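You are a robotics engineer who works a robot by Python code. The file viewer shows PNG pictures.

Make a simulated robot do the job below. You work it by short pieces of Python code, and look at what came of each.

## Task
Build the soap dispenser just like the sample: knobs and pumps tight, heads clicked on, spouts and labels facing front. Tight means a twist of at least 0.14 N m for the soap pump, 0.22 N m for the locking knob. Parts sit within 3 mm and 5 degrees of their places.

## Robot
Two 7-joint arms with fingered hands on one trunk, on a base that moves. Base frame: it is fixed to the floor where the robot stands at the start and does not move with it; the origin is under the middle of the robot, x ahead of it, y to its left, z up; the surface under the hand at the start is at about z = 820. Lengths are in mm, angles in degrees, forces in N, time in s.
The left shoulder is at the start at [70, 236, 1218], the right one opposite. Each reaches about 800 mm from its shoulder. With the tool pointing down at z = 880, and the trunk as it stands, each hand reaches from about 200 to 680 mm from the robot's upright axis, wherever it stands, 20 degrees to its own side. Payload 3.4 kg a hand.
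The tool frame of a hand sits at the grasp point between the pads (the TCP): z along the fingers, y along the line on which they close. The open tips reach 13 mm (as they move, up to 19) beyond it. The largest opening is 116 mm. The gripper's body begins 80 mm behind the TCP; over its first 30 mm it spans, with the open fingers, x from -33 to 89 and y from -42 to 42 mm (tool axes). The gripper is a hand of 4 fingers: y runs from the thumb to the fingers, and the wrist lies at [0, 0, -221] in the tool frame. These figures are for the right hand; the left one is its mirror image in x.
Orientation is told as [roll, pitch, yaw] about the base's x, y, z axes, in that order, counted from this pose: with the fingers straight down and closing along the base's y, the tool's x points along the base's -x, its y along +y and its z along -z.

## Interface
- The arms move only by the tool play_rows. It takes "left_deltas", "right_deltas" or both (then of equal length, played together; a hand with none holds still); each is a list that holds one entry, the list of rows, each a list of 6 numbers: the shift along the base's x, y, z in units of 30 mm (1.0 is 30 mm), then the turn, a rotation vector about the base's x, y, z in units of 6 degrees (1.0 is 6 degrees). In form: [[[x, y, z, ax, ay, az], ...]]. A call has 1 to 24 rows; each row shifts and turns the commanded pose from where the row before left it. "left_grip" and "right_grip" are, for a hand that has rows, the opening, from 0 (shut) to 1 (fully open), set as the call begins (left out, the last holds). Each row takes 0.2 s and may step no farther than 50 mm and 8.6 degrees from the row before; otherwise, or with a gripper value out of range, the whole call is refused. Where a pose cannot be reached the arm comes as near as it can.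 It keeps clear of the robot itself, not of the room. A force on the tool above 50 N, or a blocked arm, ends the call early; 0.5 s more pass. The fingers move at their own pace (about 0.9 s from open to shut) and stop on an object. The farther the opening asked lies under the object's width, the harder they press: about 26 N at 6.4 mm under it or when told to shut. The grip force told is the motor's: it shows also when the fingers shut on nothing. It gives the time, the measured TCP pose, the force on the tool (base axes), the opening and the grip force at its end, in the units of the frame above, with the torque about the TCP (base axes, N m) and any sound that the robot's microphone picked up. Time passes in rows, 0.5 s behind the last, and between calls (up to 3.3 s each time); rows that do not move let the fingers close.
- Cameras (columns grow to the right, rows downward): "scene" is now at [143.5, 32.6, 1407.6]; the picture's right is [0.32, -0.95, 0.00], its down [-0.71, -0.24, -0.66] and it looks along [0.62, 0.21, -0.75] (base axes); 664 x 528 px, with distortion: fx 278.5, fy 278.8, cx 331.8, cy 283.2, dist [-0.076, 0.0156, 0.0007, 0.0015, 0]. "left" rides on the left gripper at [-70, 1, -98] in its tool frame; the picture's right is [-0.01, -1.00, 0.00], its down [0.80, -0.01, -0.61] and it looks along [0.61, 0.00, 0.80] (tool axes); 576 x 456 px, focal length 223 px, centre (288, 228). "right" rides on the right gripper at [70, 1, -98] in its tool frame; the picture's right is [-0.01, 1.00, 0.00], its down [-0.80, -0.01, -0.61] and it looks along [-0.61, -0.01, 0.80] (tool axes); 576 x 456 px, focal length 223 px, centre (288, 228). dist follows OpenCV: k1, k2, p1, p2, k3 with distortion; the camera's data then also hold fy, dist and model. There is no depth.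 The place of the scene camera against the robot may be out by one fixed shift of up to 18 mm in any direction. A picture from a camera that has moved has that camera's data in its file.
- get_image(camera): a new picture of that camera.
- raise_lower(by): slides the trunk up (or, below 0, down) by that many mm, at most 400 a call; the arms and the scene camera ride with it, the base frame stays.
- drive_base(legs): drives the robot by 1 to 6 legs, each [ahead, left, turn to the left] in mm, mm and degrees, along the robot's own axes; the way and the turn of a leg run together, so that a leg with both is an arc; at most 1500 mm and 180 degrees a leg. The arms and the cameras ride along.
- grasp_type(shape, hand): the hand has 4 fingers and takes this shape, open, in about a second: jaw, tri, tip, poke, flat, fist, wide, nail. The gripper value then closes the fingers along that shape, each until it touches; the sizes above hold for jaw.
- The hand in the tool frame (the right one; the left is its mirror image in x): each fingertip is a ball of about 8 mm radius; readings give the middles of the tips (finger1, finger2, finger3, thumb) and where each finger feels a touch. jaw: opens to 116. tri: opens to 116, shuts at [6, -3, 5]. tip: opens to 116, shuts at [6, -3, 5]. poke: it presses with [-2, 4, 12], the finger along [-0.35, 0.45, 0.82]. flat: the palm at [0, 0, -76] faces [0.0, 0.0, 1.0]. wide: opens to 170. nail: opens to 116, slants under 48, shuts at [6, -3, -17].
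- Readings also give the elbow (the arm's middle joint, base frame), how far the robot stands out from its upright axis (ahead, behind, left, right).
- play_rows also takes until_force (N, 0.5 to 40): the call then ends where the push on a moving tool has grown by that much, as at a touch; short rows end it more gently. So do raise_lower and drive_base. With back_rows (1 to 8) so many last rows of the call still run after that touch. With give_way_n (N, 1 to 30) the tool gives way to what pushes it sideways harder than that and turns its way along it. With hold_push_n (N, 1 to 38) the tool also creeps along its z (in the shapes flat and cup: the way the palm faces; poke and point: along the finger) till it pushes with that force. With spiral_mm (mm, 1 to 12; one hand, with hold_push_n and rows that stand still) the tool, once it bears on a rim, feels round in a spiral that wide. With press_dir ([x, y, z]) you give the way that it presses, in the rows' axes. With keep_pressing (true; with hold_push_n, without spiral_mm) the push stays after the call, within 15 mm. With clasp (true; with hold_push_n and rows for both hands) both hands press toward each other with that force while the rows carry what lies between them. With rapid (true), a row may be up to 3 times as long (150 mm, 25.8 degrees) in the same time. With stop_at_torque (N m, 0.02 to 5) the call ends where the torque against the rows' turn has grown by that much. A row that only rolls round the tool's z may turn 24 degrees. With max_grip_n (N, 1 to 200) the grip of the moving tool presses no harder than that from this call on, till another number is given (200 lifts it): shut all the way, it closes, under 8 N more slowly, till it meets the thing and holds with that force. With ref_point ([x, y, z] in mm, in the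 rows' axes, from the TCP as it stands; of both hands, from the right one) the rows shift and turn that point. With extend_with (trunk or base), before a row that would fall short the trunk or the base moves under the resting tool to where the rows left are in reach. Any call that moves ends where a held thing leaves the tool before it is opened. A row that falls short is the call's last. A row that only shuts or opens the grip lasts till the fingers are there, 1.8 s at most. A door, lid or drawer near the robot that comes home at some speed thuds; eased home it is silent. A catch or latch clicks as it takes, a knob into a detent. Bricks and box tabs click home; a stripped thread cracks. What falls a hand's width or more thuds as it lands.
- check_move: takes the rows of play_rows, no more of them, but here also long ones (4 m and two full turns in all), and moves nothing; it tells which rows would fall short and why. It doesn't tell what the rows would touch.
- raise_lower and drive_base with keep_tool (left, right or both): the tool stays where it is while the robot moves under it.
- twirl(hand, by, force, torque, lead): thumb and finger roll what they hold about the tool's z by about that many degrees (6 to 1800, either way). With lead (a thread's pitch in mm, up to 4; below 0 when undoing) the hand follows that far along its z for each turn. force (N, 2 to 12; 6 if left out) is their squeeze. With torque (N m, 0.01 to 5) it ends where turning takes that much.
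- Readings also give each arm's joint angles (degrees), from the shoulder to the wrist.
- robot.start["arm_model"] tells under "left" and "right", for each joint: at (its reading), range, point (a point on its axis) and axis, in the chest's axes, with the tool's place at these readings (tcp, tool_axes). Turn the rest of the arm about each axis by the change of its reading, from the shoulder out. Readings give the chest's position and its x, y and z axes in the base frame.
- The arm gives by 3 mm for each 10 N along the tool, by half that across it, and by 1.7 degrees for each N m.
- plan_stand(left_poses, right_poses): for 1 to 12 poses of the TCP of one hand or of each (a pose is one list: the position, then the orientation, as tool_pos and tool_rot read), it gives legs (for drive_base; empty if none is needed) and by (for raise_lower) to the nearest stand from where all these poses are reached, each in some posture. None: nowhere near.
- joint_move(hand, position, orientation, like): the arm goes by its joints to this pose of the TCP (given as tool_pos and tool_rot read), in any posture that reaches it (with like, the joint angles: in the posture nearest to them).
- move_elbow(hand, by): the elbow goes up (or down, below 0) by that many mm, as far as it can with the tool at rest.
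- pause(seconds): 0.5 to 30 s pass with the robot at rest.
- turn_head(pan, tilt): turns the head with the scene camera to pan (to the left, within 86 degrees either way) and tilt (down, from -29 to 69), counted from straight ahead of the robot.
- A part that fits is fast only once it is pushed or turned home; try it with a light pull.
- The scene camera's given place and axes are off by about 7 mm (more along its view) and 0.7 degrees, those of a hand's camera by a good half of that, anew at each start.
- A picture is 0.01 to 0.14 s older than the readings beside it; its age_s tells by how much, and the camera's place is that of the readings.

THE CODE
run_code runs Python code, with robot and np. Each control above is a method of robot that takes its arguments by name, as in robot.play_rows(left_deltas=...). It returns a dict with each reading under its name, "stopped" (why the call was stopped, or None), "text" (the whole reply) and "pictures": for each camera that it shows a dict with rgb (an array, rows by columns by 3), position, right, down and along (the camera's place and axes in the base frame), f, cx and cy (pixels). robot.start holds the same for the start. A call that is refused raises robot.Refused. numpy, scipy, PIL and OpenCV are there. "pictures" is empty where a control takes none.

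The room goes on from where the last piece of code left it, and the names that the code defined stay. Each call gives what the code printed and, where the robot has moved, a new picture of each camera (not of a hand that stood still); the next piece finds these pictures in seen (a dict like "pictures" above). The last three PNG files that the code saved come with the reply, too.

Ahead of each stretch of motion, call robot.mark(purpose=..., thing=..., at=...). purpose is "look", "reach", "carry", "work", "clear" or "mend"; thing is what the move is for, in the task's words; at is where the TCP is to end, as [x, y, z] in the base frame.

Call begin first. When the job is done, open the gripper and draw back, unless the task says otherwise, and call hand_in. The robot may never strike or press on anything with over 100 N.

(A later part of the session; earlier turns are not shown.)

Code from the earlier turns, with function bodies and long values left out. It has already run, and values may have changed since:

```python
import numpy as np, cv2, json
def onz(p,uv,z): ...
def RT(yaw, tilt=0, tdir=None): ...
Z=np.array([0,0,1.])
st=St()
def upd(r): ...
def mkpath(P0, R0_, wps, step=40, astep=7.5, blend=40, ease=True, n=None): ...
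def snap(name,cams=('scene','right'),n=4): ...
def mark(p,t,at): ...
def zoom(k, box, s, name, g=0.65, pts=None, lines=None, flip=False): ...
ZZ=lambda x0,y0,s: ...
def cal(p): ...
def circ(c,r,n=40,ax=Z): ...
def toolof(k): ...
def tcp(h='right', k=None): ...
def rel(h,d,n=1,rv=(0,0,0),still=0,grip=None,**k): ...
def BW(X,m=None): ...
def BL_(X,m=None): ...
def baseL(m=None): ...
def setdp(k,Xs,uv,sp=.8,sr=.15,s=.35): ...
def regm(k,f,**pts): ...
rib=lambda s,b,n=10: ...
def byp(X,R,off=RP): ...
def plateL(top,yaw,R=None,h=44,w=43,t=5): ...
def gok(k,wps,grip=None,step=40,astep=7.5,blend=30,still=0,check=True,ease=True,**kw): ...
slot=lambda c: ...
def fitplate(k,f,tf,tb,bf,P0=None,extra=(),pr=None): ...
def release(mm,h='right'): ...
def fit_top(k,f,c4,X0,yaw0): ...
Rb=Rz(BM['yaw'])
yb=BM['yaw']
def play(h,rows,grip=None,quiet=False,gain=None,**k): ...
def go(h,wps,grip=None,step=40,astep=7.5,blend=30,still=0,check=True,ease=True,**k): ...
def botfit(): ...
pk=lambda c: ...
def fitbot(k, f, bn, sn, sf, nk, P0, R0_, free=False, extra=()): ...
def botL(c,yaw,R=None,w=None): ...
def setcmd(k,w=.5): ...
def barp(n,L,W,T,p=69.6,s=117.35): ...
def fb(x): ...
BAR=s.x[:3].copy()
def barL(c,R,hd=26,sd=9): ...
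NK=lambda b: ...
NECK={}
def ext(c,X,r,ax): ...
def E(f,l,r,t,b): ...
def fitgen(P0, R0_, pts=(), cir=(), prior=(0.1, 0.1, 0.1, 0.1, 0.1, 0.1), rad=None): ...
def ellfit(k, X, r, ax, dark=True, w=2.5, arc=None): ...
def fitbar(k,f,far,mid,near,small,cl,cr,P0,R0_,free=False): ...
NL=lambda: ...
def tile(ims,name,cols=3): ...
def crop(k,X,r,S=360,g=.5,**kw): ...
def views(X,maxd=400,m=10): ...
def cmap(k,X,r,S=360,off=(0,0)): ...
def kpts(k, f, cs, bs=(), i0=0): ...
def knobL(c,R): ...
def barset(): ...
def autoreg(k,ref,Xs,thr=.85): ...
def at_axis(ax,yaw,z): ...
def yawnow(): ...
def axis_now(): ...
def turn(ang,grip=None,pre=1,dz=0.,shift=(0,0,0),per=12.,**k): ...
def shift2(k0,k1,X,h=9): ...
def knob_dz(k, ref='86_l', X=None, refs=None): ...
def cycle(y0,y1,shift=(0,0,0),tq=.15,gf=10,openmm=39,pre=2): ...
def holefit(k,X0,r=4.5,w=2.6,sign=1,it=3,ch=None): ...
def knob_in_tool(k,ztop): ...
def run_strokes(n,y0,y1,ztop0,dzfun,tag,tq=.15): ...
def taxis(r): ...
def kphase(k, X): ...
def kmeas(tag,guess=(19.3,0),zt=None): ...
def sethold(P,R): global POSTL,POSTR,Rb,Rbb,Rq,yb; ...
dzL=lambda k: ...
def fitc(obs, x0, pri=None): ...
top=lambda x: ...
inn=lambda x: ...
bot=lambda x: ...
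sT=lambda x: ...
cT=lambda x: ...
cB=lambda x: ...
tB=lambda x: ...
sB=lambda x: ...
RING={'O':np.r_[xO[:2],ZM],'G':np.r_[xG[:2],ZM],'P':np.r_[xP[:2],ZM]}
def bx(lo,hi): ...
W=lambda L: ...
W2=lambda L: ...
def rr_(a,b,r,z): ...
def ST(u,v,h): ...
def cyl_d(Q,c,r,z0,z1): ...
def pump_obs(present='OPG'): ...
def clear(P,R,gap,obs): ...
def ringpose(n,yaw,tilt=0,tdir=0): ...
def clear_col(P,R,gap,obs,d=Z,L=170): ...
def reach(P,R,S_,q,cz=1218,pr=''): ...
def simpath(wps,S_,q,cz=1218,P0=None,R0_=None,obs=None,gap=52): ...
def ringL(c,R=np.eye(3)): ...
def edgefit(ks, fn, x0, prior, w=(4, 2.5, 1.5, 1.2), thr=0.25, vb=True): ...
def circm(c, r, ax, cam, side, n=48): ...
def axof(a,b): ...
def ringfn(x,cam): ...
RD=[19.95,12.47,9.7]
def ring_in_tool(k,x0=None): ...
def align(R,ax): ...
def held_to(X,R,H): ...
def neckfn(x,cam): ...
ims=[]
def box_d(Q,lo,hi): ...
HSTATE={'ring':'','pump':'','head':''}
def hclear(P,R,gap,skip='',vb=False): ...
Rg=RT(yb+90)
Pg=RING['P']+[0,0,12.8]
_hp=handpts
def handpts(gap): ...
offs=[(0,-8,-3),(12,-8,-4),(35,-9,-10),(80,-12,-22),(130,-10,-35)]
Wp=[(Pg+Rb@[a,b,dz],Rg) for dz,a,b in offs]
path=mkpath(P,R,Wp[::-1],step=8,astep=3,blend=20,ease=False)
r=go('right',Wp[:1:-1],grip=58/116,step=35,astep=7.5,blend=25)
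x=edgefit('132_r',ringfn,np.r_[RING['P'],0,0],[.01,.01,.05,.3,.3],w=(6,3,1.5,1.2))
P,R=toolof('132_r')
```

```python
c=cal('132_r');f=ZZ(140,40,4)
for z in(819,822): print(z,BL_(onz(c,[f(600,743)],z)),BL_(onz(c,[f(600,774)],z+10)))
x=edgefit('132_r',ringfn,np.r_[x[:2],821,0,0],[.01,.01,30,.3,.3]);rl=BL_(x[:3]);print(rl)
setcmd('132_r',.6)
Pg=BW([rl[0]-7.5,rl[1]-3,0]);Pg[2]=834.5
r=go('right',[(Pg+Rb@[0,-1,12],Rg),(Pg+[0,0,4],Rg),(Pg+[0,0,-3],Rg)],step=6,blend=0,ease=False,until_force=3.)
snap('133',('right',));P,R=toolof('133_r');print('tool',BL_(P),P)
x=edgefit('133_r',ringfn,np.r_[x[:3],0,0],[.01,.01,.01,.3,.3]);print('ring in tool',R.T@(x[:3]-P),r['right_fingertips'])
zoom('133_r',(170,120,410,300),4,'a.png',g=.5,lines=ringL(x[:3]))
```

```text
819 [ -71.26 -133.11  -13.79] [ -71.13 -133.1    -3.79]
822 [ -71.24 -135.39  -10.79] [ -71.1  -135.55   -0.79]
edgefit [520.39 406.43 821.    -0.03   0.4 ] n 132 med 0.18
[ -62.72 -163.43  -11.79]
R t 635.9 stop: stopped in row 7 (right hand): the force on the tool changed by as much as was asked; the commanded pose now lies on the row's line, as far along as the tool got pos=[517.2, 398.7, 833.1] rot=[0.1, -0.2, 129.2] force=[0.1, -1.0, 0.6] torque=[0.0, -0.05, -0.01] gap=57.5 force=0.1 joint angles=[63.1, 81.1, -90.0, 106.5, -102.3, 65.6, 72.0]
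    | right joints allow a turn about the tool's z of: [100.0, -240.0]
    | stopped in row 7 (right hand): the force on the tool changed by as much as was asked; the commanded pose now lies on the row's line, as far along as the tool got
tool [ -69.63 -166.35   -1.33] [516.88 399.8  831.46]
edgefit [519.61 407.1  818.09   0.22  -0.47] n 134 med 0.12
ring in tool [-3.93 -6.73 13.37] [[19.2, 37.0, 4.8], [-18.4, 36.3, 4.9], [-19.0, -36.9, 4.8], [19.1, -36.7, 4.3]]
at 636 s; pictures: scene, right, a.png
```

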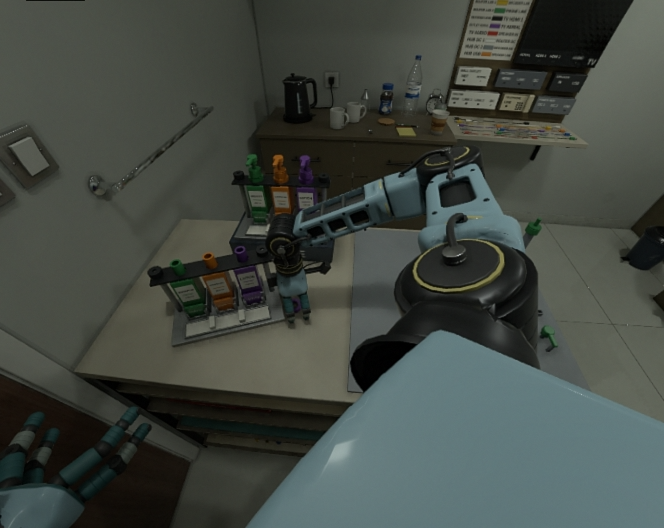

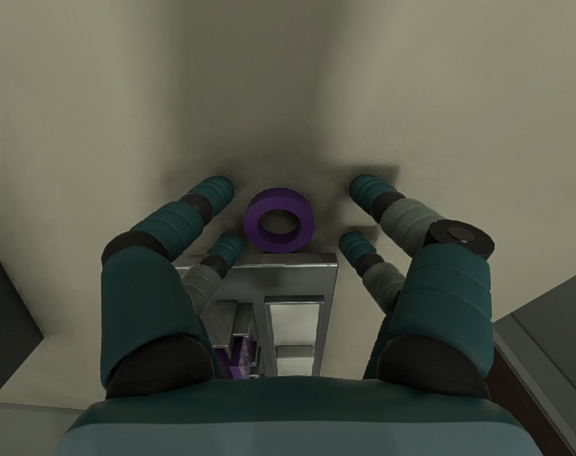

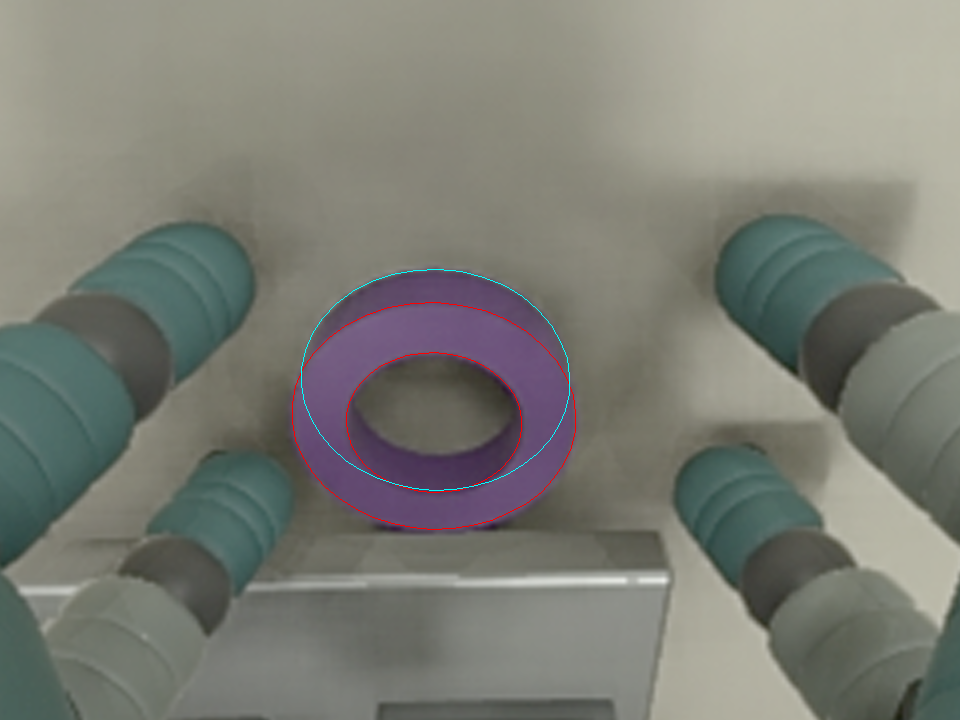

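```python
r=play('right',[[0]*6]*3,hold_push_n=3)
r=play('right',[[0]*6]*2,grip=8/116,hold_push_n=3,max_grip_n=5);print(r['right_fingertips'])
snap('134',('right',));P,R=toolof('134_r');print('tool',BL_(P),P)
x=edgefit('134_r',ringfn,np.r_[P+R@[-1,0,13.2],0,0],[.01,.01,.01,.3,.3],w=(7,4,2,1.2));print('ring in tool',R.T@(x[:3]-P))
zoom('134_r',(170,120,410,300),4,'a.png',g=.5,lines=ringL(x[:3]))
```

```text
R t 637.1 stop: None pos=[517.5, 397.9, 832.4] rot=[0.1, -0.2, 129.1] force=[-0.9, -0.7, 4.2] torque=[0.0, -0.03, 0.01] gap=58.2 force=0.0 joint angles=[62.9, 81.1, -90.0, 106.4, -102.2, 65.5, 71.9]
    | left_mean force: [0.09, -0.05, -0.14]
    | right_mean force: [0.32, -0.71, 3.01]
    | right_touch: [[21.4, 41.5, 12.7], [-16.4, 41.7, 13.6], [-16.6, -40.6, 13.0], [17.8, -40.2, 13.4]]
    | right joints allow a turn about the tool's z of: [100.0, -240.0]
R t 638.2 stop: None pos=[517.5, 398.1, 834.1] rot=[-0.1, -0.3, 128.9] force=[0.8, 0.5, 5.9] torque=[0.06, -0.03, -0.01] gap=18.2 force=4.6 joint angles=[63.0, 81.3, -90.0, 106.7, -102.4, 65.4, 72.1]
    | left_mean force: [0.23, -0.13, 0.17]
    | right_mean force: [0.5, 0.05, 5.02]
    | right_touch: [[16.5, 14.8, 9.3], [-14.2, 16.1, 8.6], [-16.1, -20.0, 10.9], [12.4, -13.5, 5.4]]
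    | right joints allow a turn about the tool's z of: [100.0, -240.0]
[[19.5, 16.9, 4.9], [-19.0, 20.1, 5.0], [-18.9, -20.7, 5.5], [19.2, -17.6, 5.7]]
tool [ -70.72 -167.1     1.68] [516.51 398.53 834.47]
edgefit [516.3  400.44 819.54   0.08  -0.52] n 134 med 0.13
ring in tool [-1.52 -1.02 14.95]
at 638 s; pictures: scene, right, a.png
```

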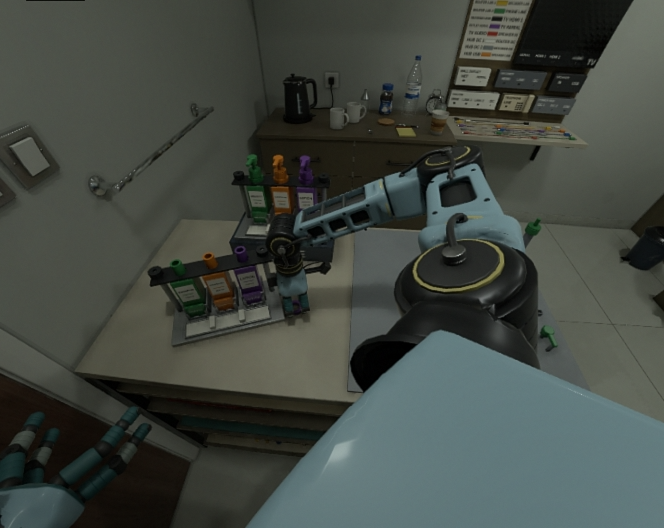

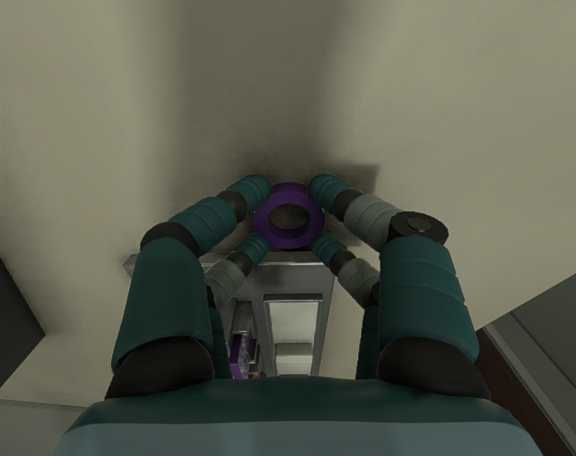

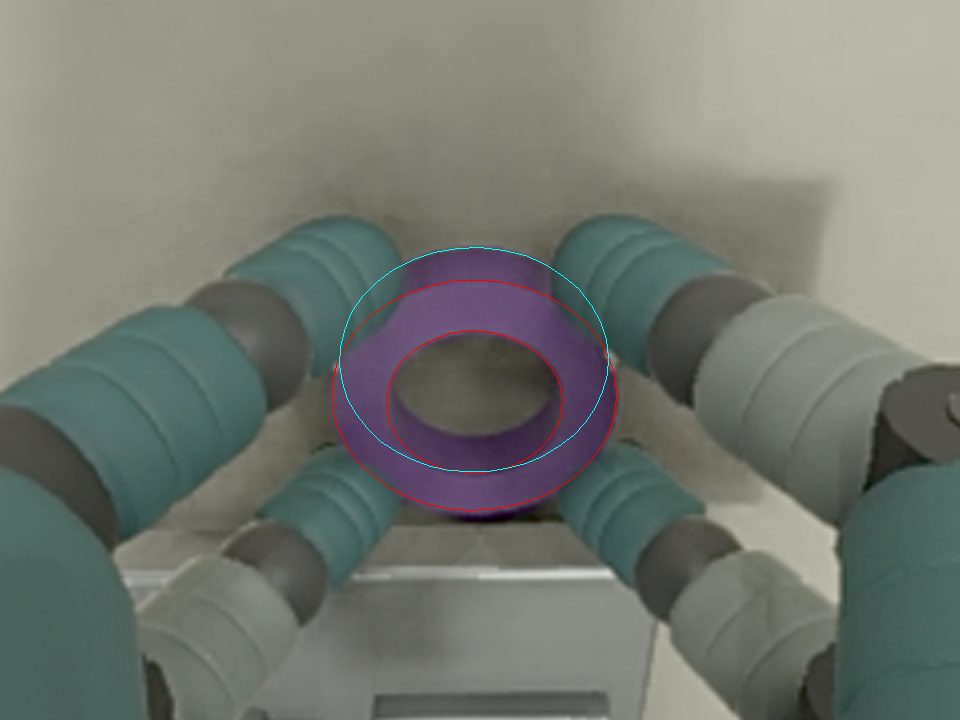

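```python
def contact_angles(r):
    T_=r.get('right_touch') or [None]*4;return [None if t is None else (round(t[2]-b[2],1),round(float(np.hypot(t[0]-b[0],t[1]-b[1])),1)) for t,b in zip(T_,r['right_fingertips'])]
r=rel('right',Rb@[-1,-2,12],2);print(r['right_fingertips'],contact_angles(r))
snap('135',('right',));P,R=toolof('135_r')
x=edgefit('135_r',ringfn,np.r_[P+R@[-1.5,-1,14.5],0,0],[.01,.01,.01,.1,.1]);print('ring in tool',R.T@(x[:3]-P))
r=upd(robot.pause(seconds=2.5)) or st.r;print(r['time'],r['right_grasp_force'],r['right_fingertips'],contact_angles(r))
snap('136',('right',));P,R=toolof('136_r')
x=edgefit('136_r',ringfn,x,[.01,.01,.01,.1,.1]);print('ring in tool',R.T@(x[:3]-P))
tile([zoom(k,(235,165,345,275),6,None,g=.5) for k in['134_r','135_r','136_r']],'a.png',3)
```

```text
R t 639.2 stop: None pos=[518.1, 395.4, 844.9] rot=[0.0, -0.3, 128.9] force=[0.3, -0.3, 0.3] torque=[-0.03, 0.03, -0.03] gap=17.1 force=4.9 joint angles=[63.6, 82.8, -89.1, 108.4, -101.8, 66.8, 72.0]
    | right_touch: [[13.9, 13.1, 4.5], [-14.1, 15.3, 4.9], [-15.1, -14.5, 4.6], [14.1, -10.8, 3.4]]
    | right joints allow a turn about the tool's z of: [100.0, -240.0]
    lag [ 0.13 -0.24 -1.24]
[[19.3, 16.6, 3.6], [-19.4, 19.4, 5.0], [-19.2, -19.1, 4.3], [18.0, -14.9, 3.9]] [(0.9, 6.4), (-0.1, 6.7), (0.3, 6.2), (-0.5, 5.7)]
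edgefit [516.23 397.44 831.32  -1.29   0.29] n 122 med 0.18
ring in tool [-1.29  0.05 13.88]
641.8 5.3 [[19.3, 16.6, 3.6], [-19.4, 19.4, 5.0], [-19.2, -19.1, 4.3], [19.6, -15.0, 4.7]] [(0.1, 6.4), (0.1, 6.6), (0.9, 7.1), (1.0, 6.4)]
edgefit [516.16 397.45 831.32  -1.27   0.09] n 123 med 0.16
ring in tool [-1.29  0.01 13.89]
at 642 s; pictures: scene, right, a.png
```

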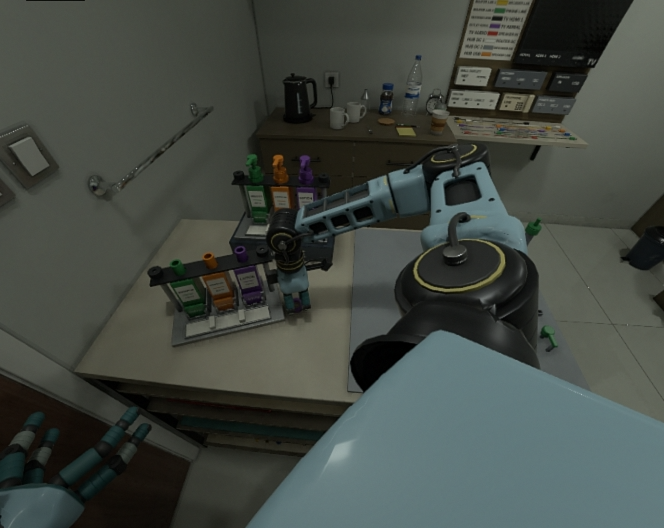

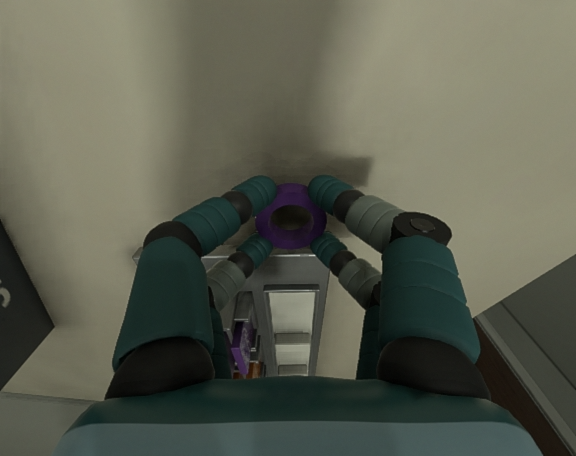

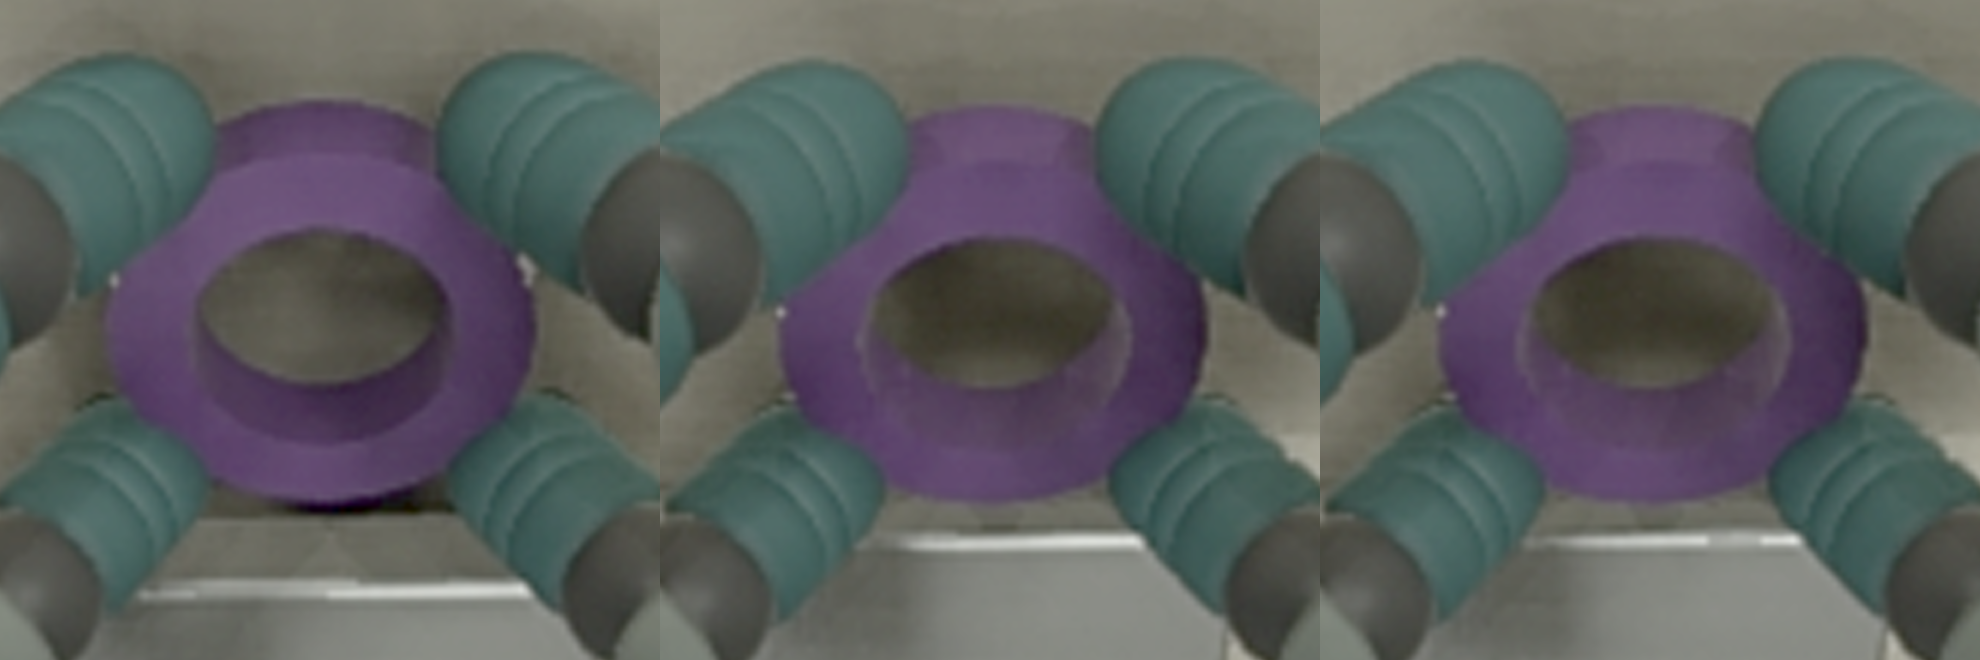

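```python
mark('carry','purple ring',BW([0,-70,138]))
RIT=(np.array([-1.3,0,13.9]),np.array([0,0,-1.]))
Pa,Ra=held_to(BW(NECK['P'])+[0,0,12],Rg,RIT)
wp=[(BW([-77,-184,80]),Rg),(BW([-66,-172,176]),Rg),(Pa+[0,0,7],Ra),(Pa,Ra)]
P,R=st.cmd;print(min(hclear(p,r_,20) for p,r_ in mkpath(P,R,wp,step=6,astep=3,blend=30,ease=False)))
r=go('right',wp,step=30,blend=30);print(r['right_fingertips'],contact_angles(r))
snap('137',('right','left'));RIT2,x=ring_in_tool('137_r')
N=BW(NECK['P'])
def neckL(N): return [(circ(N,12),(0,255,0)),(circ(N,7.5),(0,255,0)),(circ(N-[0,0,29.7],13.4),(255,255,0)),(circ(N-[0,0,29.7],12),(255,255,0))]
KN=lambda s:BW([0,s*117.5,144])
tile([crop('137_r',x[:3]+[0,0,-15],60,S=750,lines=ringL(x[:3])+neckL(N)+[circ(KN(-1),14.7)]),crop('137_r',x[:3]+[0,0,-15],60,S=750),crop('137_l',N,50,S=750,lines=ringL(x[:3])+neckL(N)),crop('137_l',N,50,S=750)],'a.png',2)
```

```text
(np.float64(6.0), 'bar')
R t 644.5 stop: None pos=[511.8, 518.1, 1010.7] rot=[0.2, 0.3, 129.5] force=[0.3, 0.4, 0.3] torque=[0.02, 0.02, -0.02] gap=15.8 force=4.9 joint angles=[80.1, 63.2, -74.4, 87.2, -95.0, 96.8, 66.6]
    | right_touch: [[12.9, 13.2, 3.4], [-15.4, 15.7, 5.6], [-16.3, -14.0, 5.2], [14.0, -10.1, 4.9]]
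    | right joints allow a turn about the tool's z of: [100.0, -230.0]
    lag [ 0.71  0.66 -1.11]
[[19.3, 16.6, 3.6], [-19.4, 19.4, 5.0], [-19.2, -19.1, 4.3], [19.7, -14.0, 4.8]] [(-0.2, 7.2), (0.6, 5.4), (0.9, 5.9), (0.1, 6.9)]
edgefit [510.   520.32 996.63   0.31  -0.52] n 124 med 0.16
ring in tool [-2.87 -0.12 15.71] [ 0.01  0.   -1.  ] tilt [ 0.3 -0.5]
at 644 s; pictures: scene, right, a.png
```

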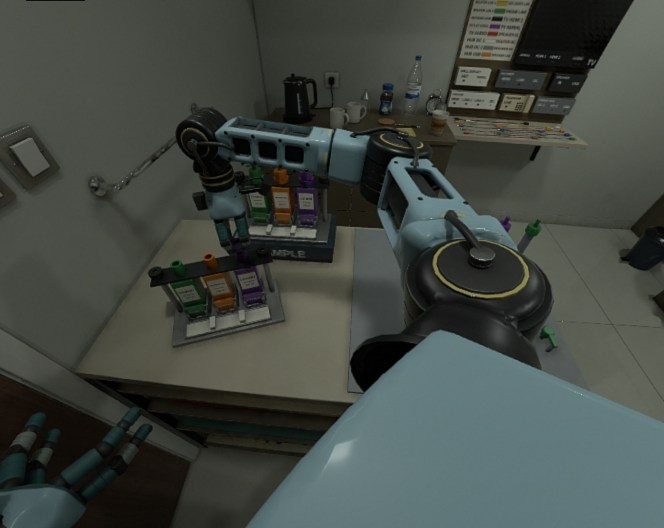

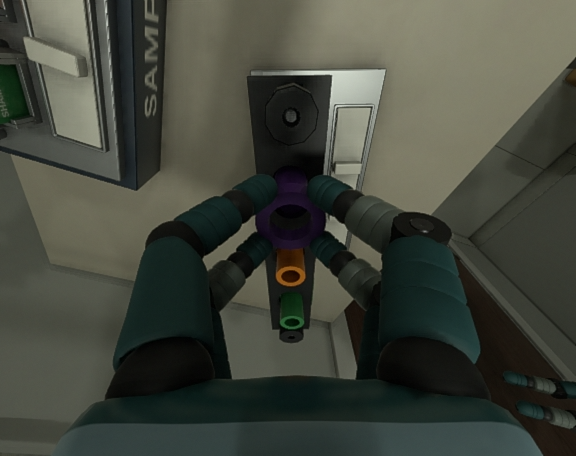

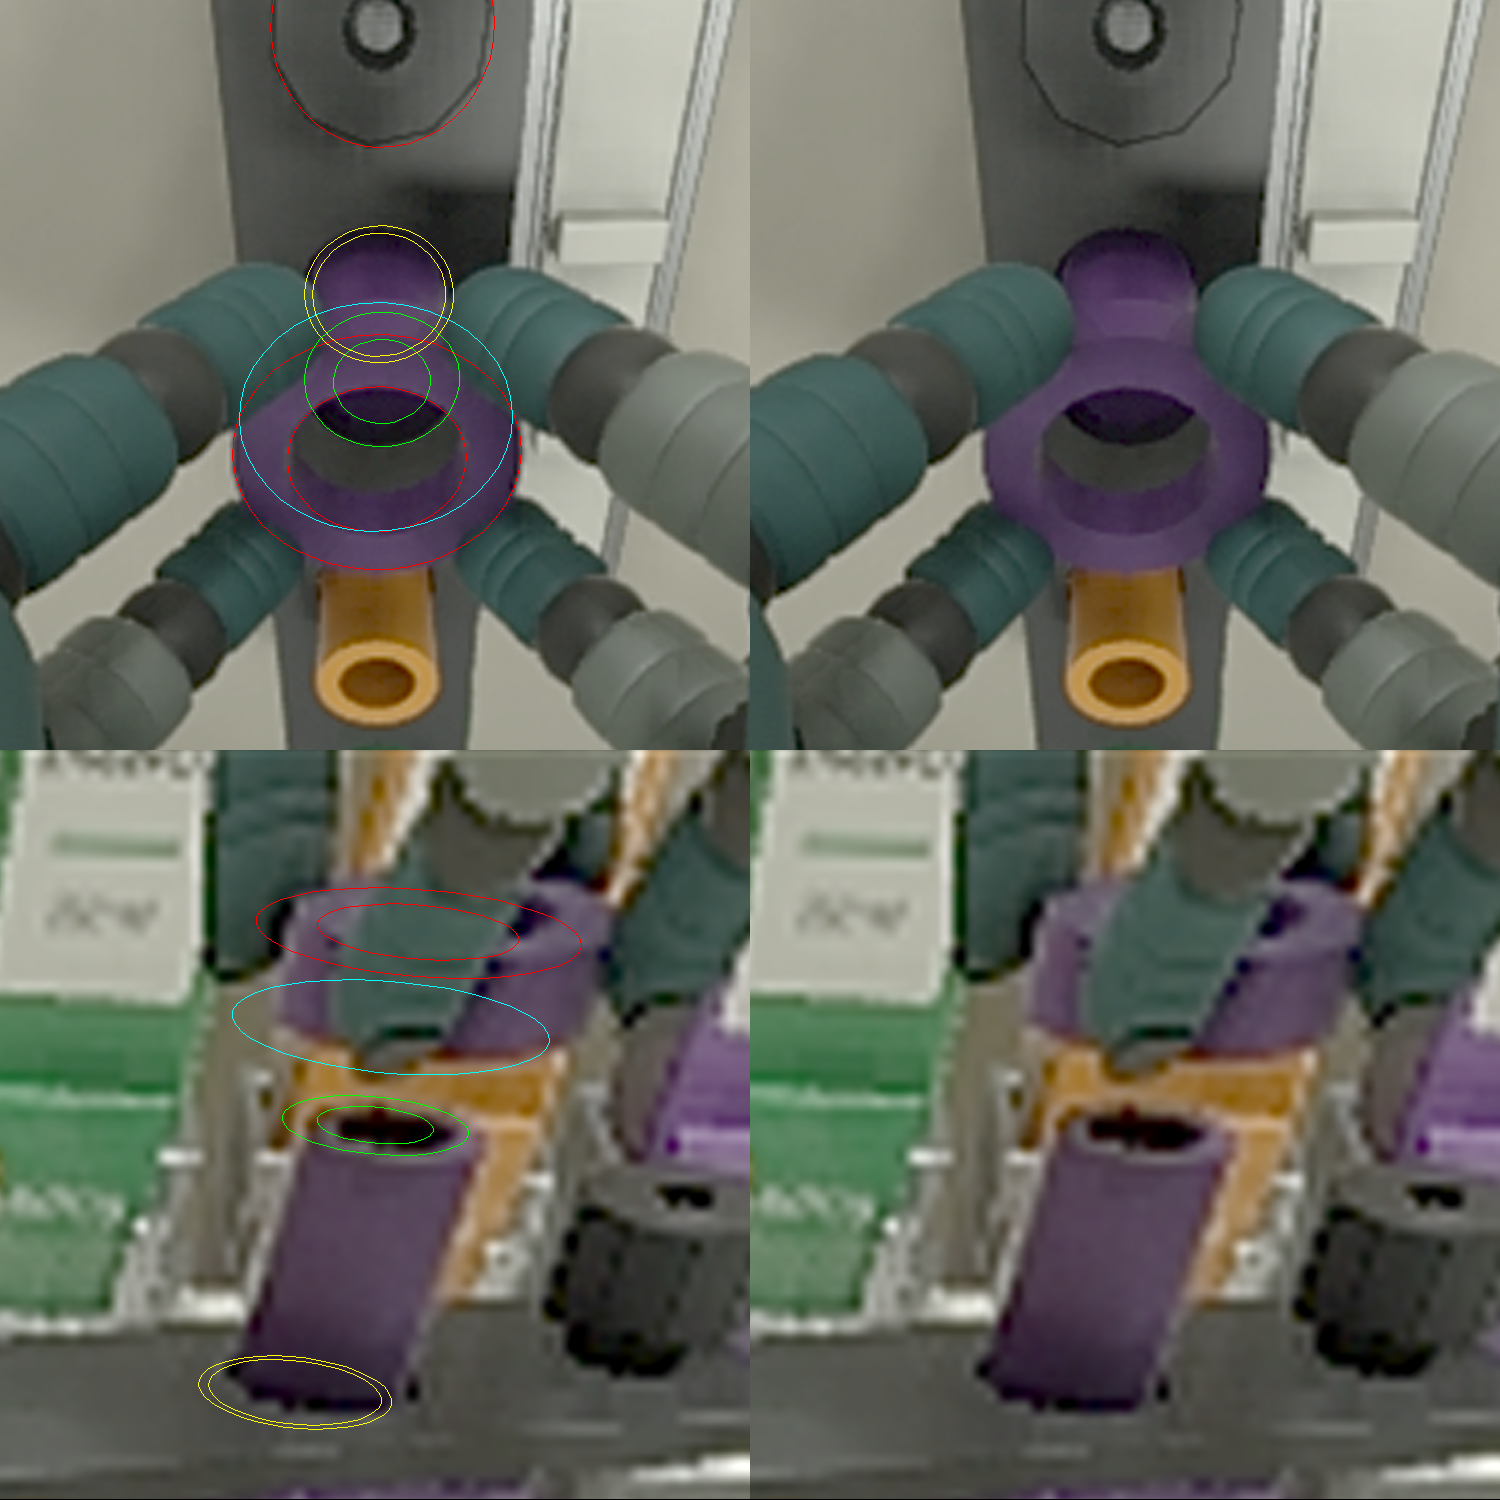

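```python
def holdfit(k,n,others,knobs,ringc=None):
    # x: holder shift (3), own neck shift (2)
    def fn(x,cam):
        o=[]
        for m in others: c=BW(NECK[m])+x[:3];o+=[circm(c,12,Z,cam,0,32),circm(c,7.5,Z,cam,0,24)]
        for s in knobs: o+=[circm(KN(s)+x[:3],4.5,Z,cam,0,24)]
        c=BW(NECK[n])+x[:3]+[x[3],x[4],0];L,m=circm(c,12,Z,cam,0,90)
        if ringc is not None:
            d=cam['position']-L
            for h in(0,RD[2]): Q=L+d*((ringc[2]+h-L[:,2])/d[:,2])[:,None];m=m&(np.linalg.norm((Q-ringc)[:,:2],axis=1)<RD[1]-.7)
        return o+[(L,m)]
    x=edgefit(k,fn,np.zeros(5),[.3,.3,.3,1,1],w=(2.5,1.5,1.2));return BW(NECK[n])+x[:3]+[x[3],x[4],0],x
P,R=toolof('137_r')
for zb in(13.5,14.,14.5):
    def rf_(y,cam): return ringfn(np.r_[P+R@[y[0],y[1],zb],0,0],cam)
    print(zb,edgefit('137_r',rf_,[-1.7,0],[.01,.01],vb=False).round(2))
y=edgefit('137_r',lambda y,cam:ringfn(np.r_[P+R@[y[0],y[1],14.],0,0],cam),[-1.7,0],[.01,.01]);rc=P+R@[y[0],y[1],14.]
Nf,xh=holdfit('137_r','P','OG',[-1],rc);print('neck - ring (a,b,z)',(Nf-rc)@Rb)
tile([crop('137_r',rc+[0,0,-8],28,S=700,lines=ringL(rc)+neckL(Nf)),crop('137_r',KN(-1),28,S=700,lines=[circ(KN(-1)+xh[:3],4.5),circ(KN(-1)+xh[:3],14.7)])],'a.png',2)
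```

```text
13.5 [-1.24 -0.16]
14.0 [-1.58 -0.17]
14.5 [-1.93 -0.12]
edgefit [-1.58 -0.17] n 125 med 0.22
edgefit [ 0.41  0.04  0.94  0.42 -0.54] n 170 med 0.20
neck - ring (a,b,z) [ -0.73  -1.22 -10.67]
at 644 s; pictures: a.png
```

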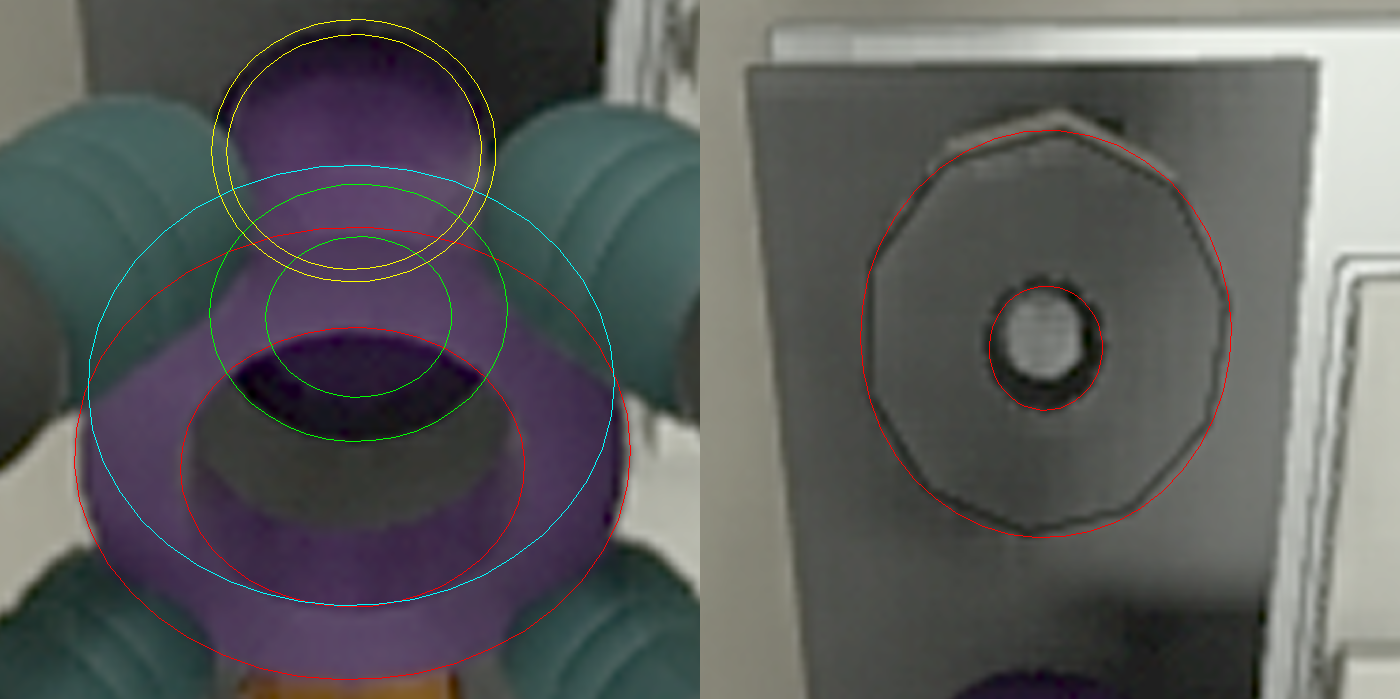

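```python
def ringneck(k,n,others,knobs,zb=14.,y0=(-1.6,0)):
    P,R=toolof(k);y=edgefit(k,lambda y,cam:ringfn(np.r_[P+R@[y[0],y[1],zb],0,0],cam),list(y0),[.01,.01]);rc=P+R@[y[0],y[1],zb]
    Nf,xh=holdfit(k,n,others,knobs,rc);d=(Nf-rc)@Rb;print('neck - ring (a,b,z)',d.round(2));return rc,Nf,d
r=rel('right',Rb@[-.6,-.8,-8],2);print(contact_angles(r))
snap('138',('right','left'));rc,Nf,d=ringneck('138_r','P','OG',[-1])
tile([crop('138_r',rc+[0,0,0],28,S=700,lines=ringL(rc)+neckL(Nf)),crop('138_r',rc,28,S=700),crop('138_l',rc,36,S=700,lines=ringL(rc)+neckL(Nf)),crop('138_l',rc,36,S=700)],'a.png',2)
```

```text
R t 645.3 stop: None pos=[511.3, 515.2, 1002.7] rot=[0.1, 0.3, 129.5] force=[-0.3, 0.2, 0.6] torque=[-0.01, 0.01, 0.01] gap=15.8 force=5.2 joint angles=[79.1, 63.5, -74.7, 87.6, -95.3, 95.5, 66.7]
    | right_touch: [[12.9, 13.5, 4.4], [-15.0, 14.6, 5.3], [-16.8, -13.9, 4.7], [14.0, -11.3, 4.7]]
    | right joints allow a turn about the tool's z of: [100.0, -240.0]
    lag [ 0.2 -0.  -2.2]
[(0.8, 7.1), (0.3, 6.5), (0.4, 5.7), (-0.1, 6.3)]
edgefit [-1.55 -0.11] n 121 med 0.17
edgefit [ 0.24  0.65 -1.07  0.63 -0.33] n 177 med 0.20
neck - ring (a,b,z) [ 0.16 -0.54 -2.16]
at 645 s; pictures: scene, right, a.png
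```

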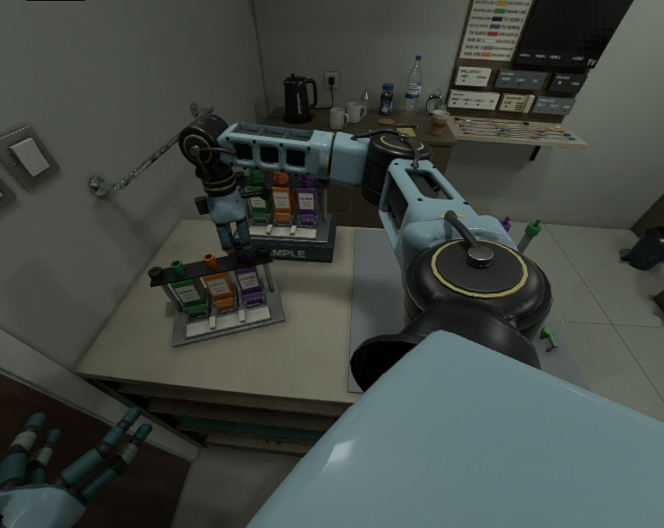

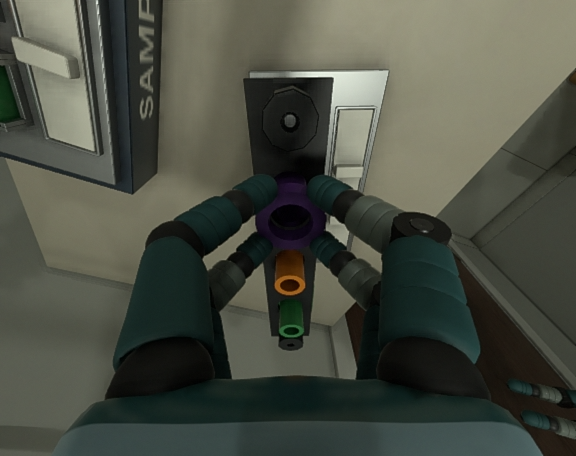

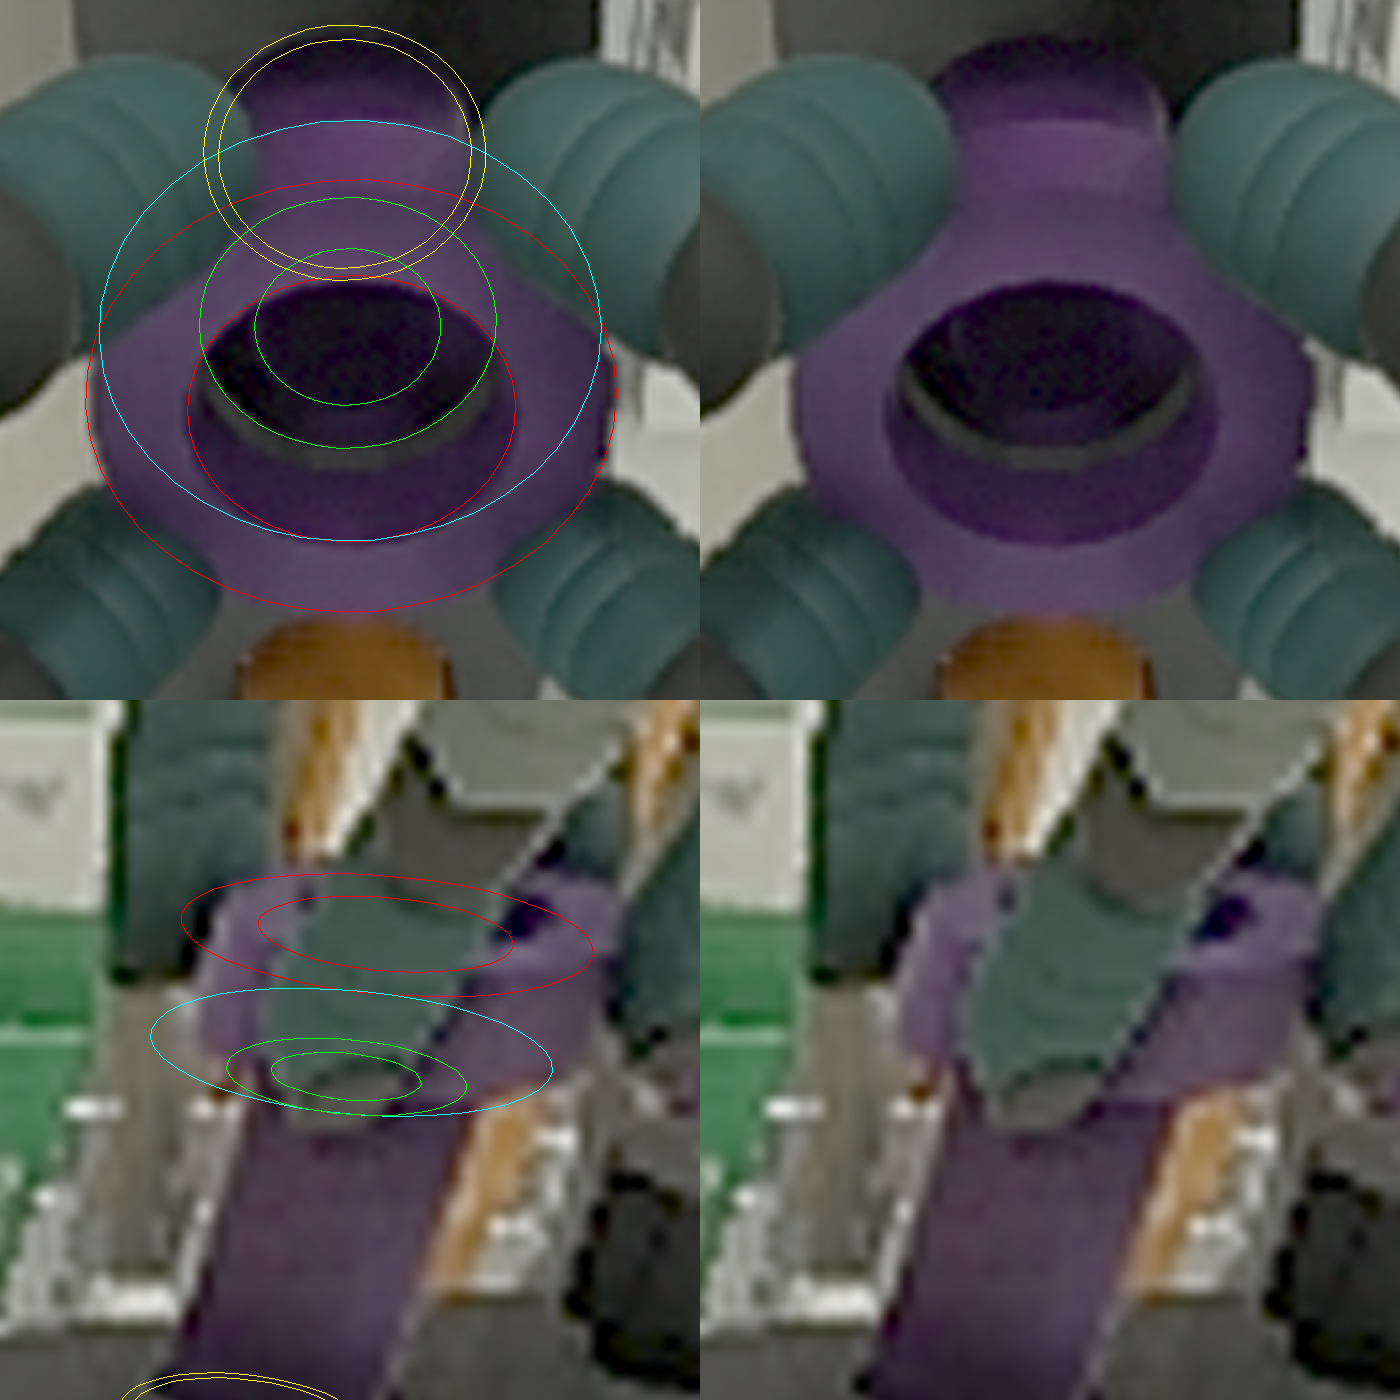

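```python
rows=[np.r_[Rb@[0.1,.6,-1]/30,0,0,0].tolist()]+[[0,0,-2/30,0,0,0]]*4+[[0,0,-4/30,0,0,0]]*2
r=play('right',rows,until_force=1.5);print(contact_angles(r))
snap('139',('right','left'));rc,Nf,d=ringneck('139_r','P','OG',[-1])
tile([crop('139_r',rc+[0,0,0],28,S=700,lines=ringL(rc)+neckL(Nf)),crop('139_r',rc,28,S=700),crop('139_l',rc,36,S=700,lines=ringL(rc)+neckL(Nf)),crop('139_l',rc,36,S=700)],'a.png',2)
```

```text
R t 647.3 stop: None pos=[512.3, 517.3, 986.1] rot=[0.1, 0.3, 129.5] force=[-0.4, -0.2, 0.0] torque=[0.01, 0.02, 0.01] gap=15.8 force=4.8 joint angles=[77.3, 63.5, -75.3, 87.4, -96.0, 93.2, 66.5]
    | right_touch: [[12.7, 13.2, 3.7], [-14.6, 15.0, 5.0], [-15.6, -13.9, 5.1], [14.9, -11.7, 4.7]]
    | right joints allow a turn about the tool's z of: [100.0, -230.0]
    lag [ 1.06 -0.07 -0.71]
[(0.1, 7.4), (0.0, 6.5), (0.8, 6.3), (-0.1, 5.3)]
edgefit [-1.42 -0.07] n 103 med 0.24
edgefit [-0.03 -1.12  0.21  0.48 -0.19] n 167 med 0.25
neck - ring (a,b,z) [-0.62 -0.35 15.06]
at 647 s; pictures: scene, right, a.png
```

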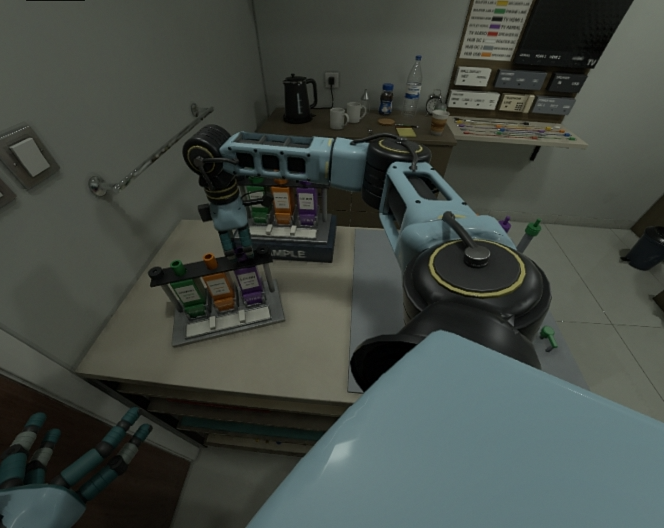

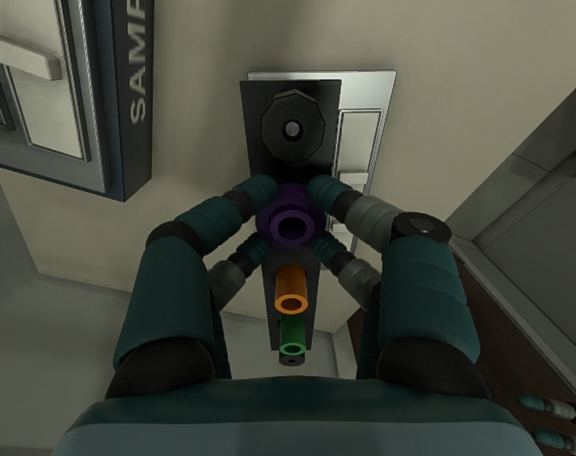

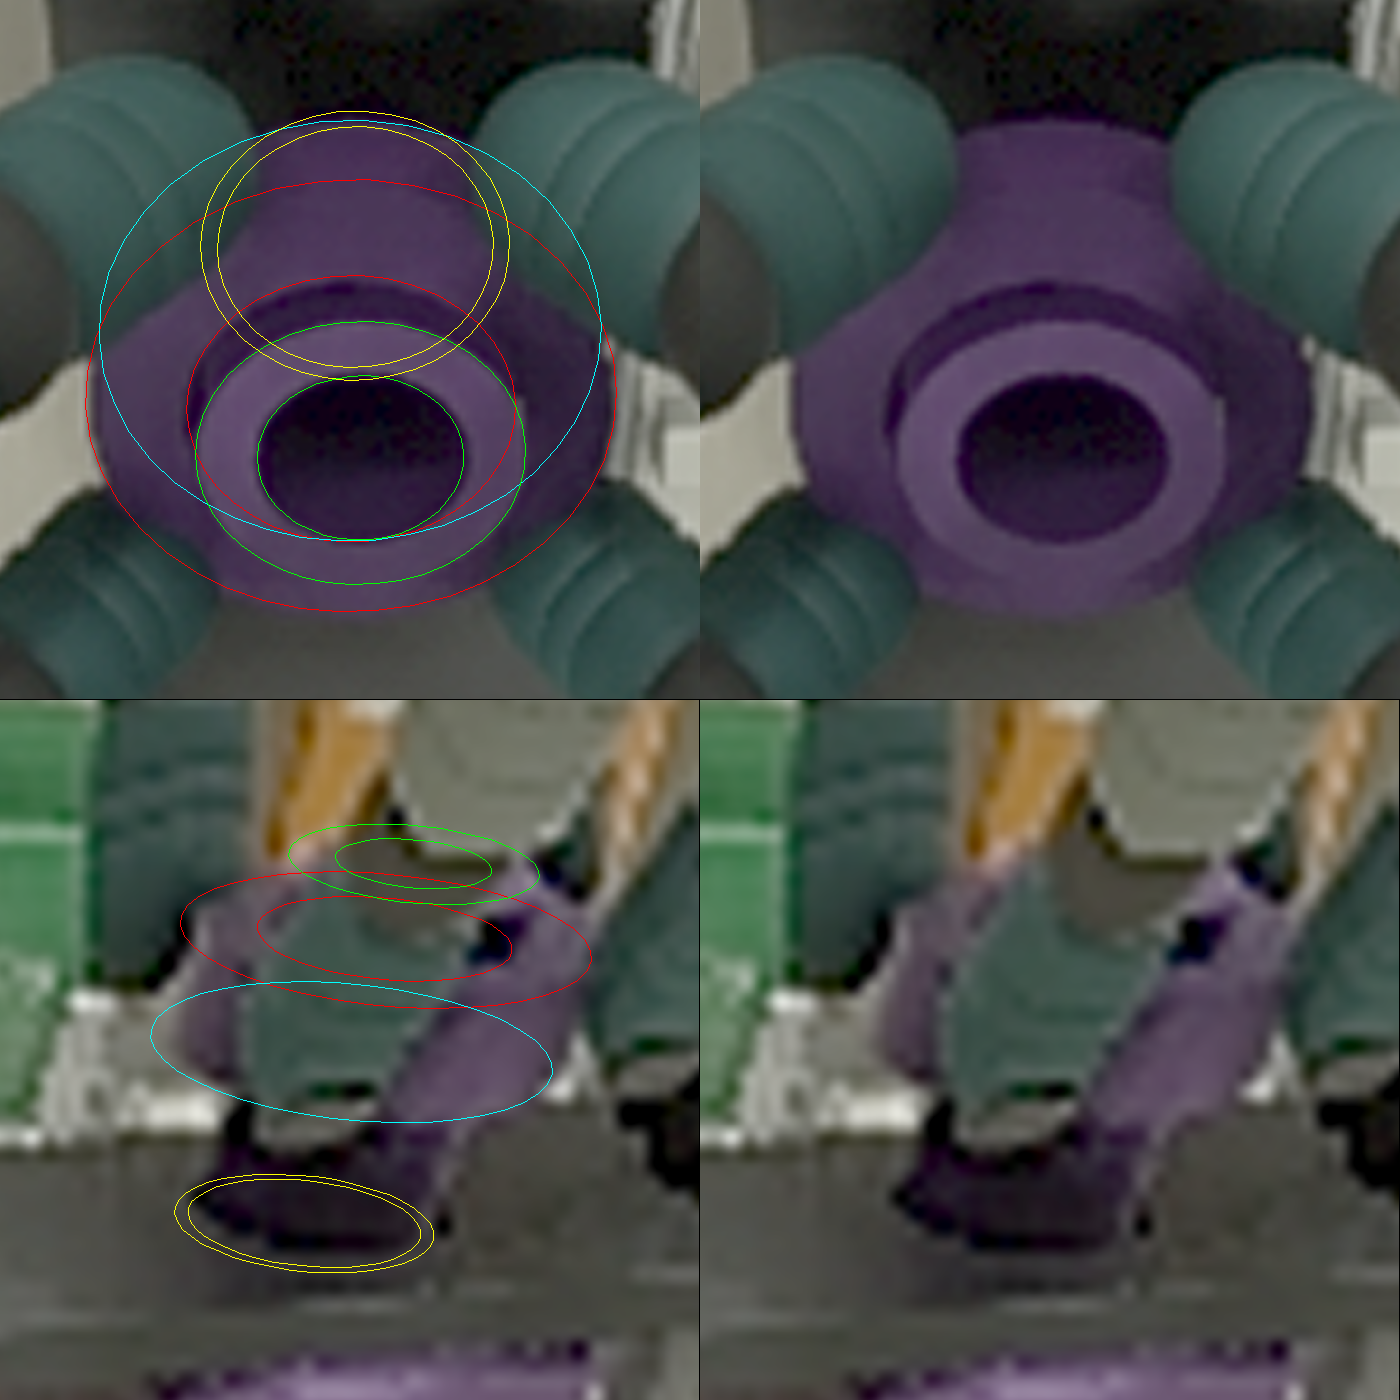

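```python
r=play('right',[np.r_[Rb@[-.15,-.1,-5]/30,0,0,0].tolist()]*2+[[0,0,-2/30,0,0,0]]*5,until_force=2.);print(contact_angles(r))
snap('140',('right','left'));rc,Nf,d=ringneck('140_r','P','OG',[-1])
tile([crop('140_r',rc+[0,0,10],40,S=700,lines=ringL(rc)+neckL(Nf)),crop('140_l',rc,36,S=700)],'a.png',2)
```

```text
R t 649.1 stop: stopped in row 6 (right hand): the force on the tool changed by as much as was asked; the commanded pose now lies on the row's line, as far along as the tool got pos=[510.6, 516.1, 973.5] rot=[0.1, 0.2, 129.5] force=[0.2, -0.2, 0.5] torque=[0.0, -0.01, 0.01] gap=15.9 force=4.8 joint angles=[76.0, 63.3, -75.7, 87.3, -96.6, 91.6, 66.6]
    | right_touch: [[12.7, 13.4, 4.0], [-14.7, 15.4, 5.8], [-15.5, -14.4, 5.1], [14.6, -10.7, 5.2]]
    | right joints allow a turn about the tool's z of: [100.0, -240.0]
    | stopped in row 6 (right hand): the force on the tool changed by as much as was asked; the commanded pose now lies on the row's line, as far along as the tool got
[(0.4, 7.3), (0.8, 6.2), (0.8, 6.0), (0.4, 6.1)]
edgefit [-1.45 -0.04] n 90 med 0.22
edgefit [-0.1  -0.12 -0.48  0.3  -0.09] n 152 med 0.26
neck - ring (a,b,z) [-0.19 -1.51 27.93]
at 649 s; pictures: scene, right, a.png
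```

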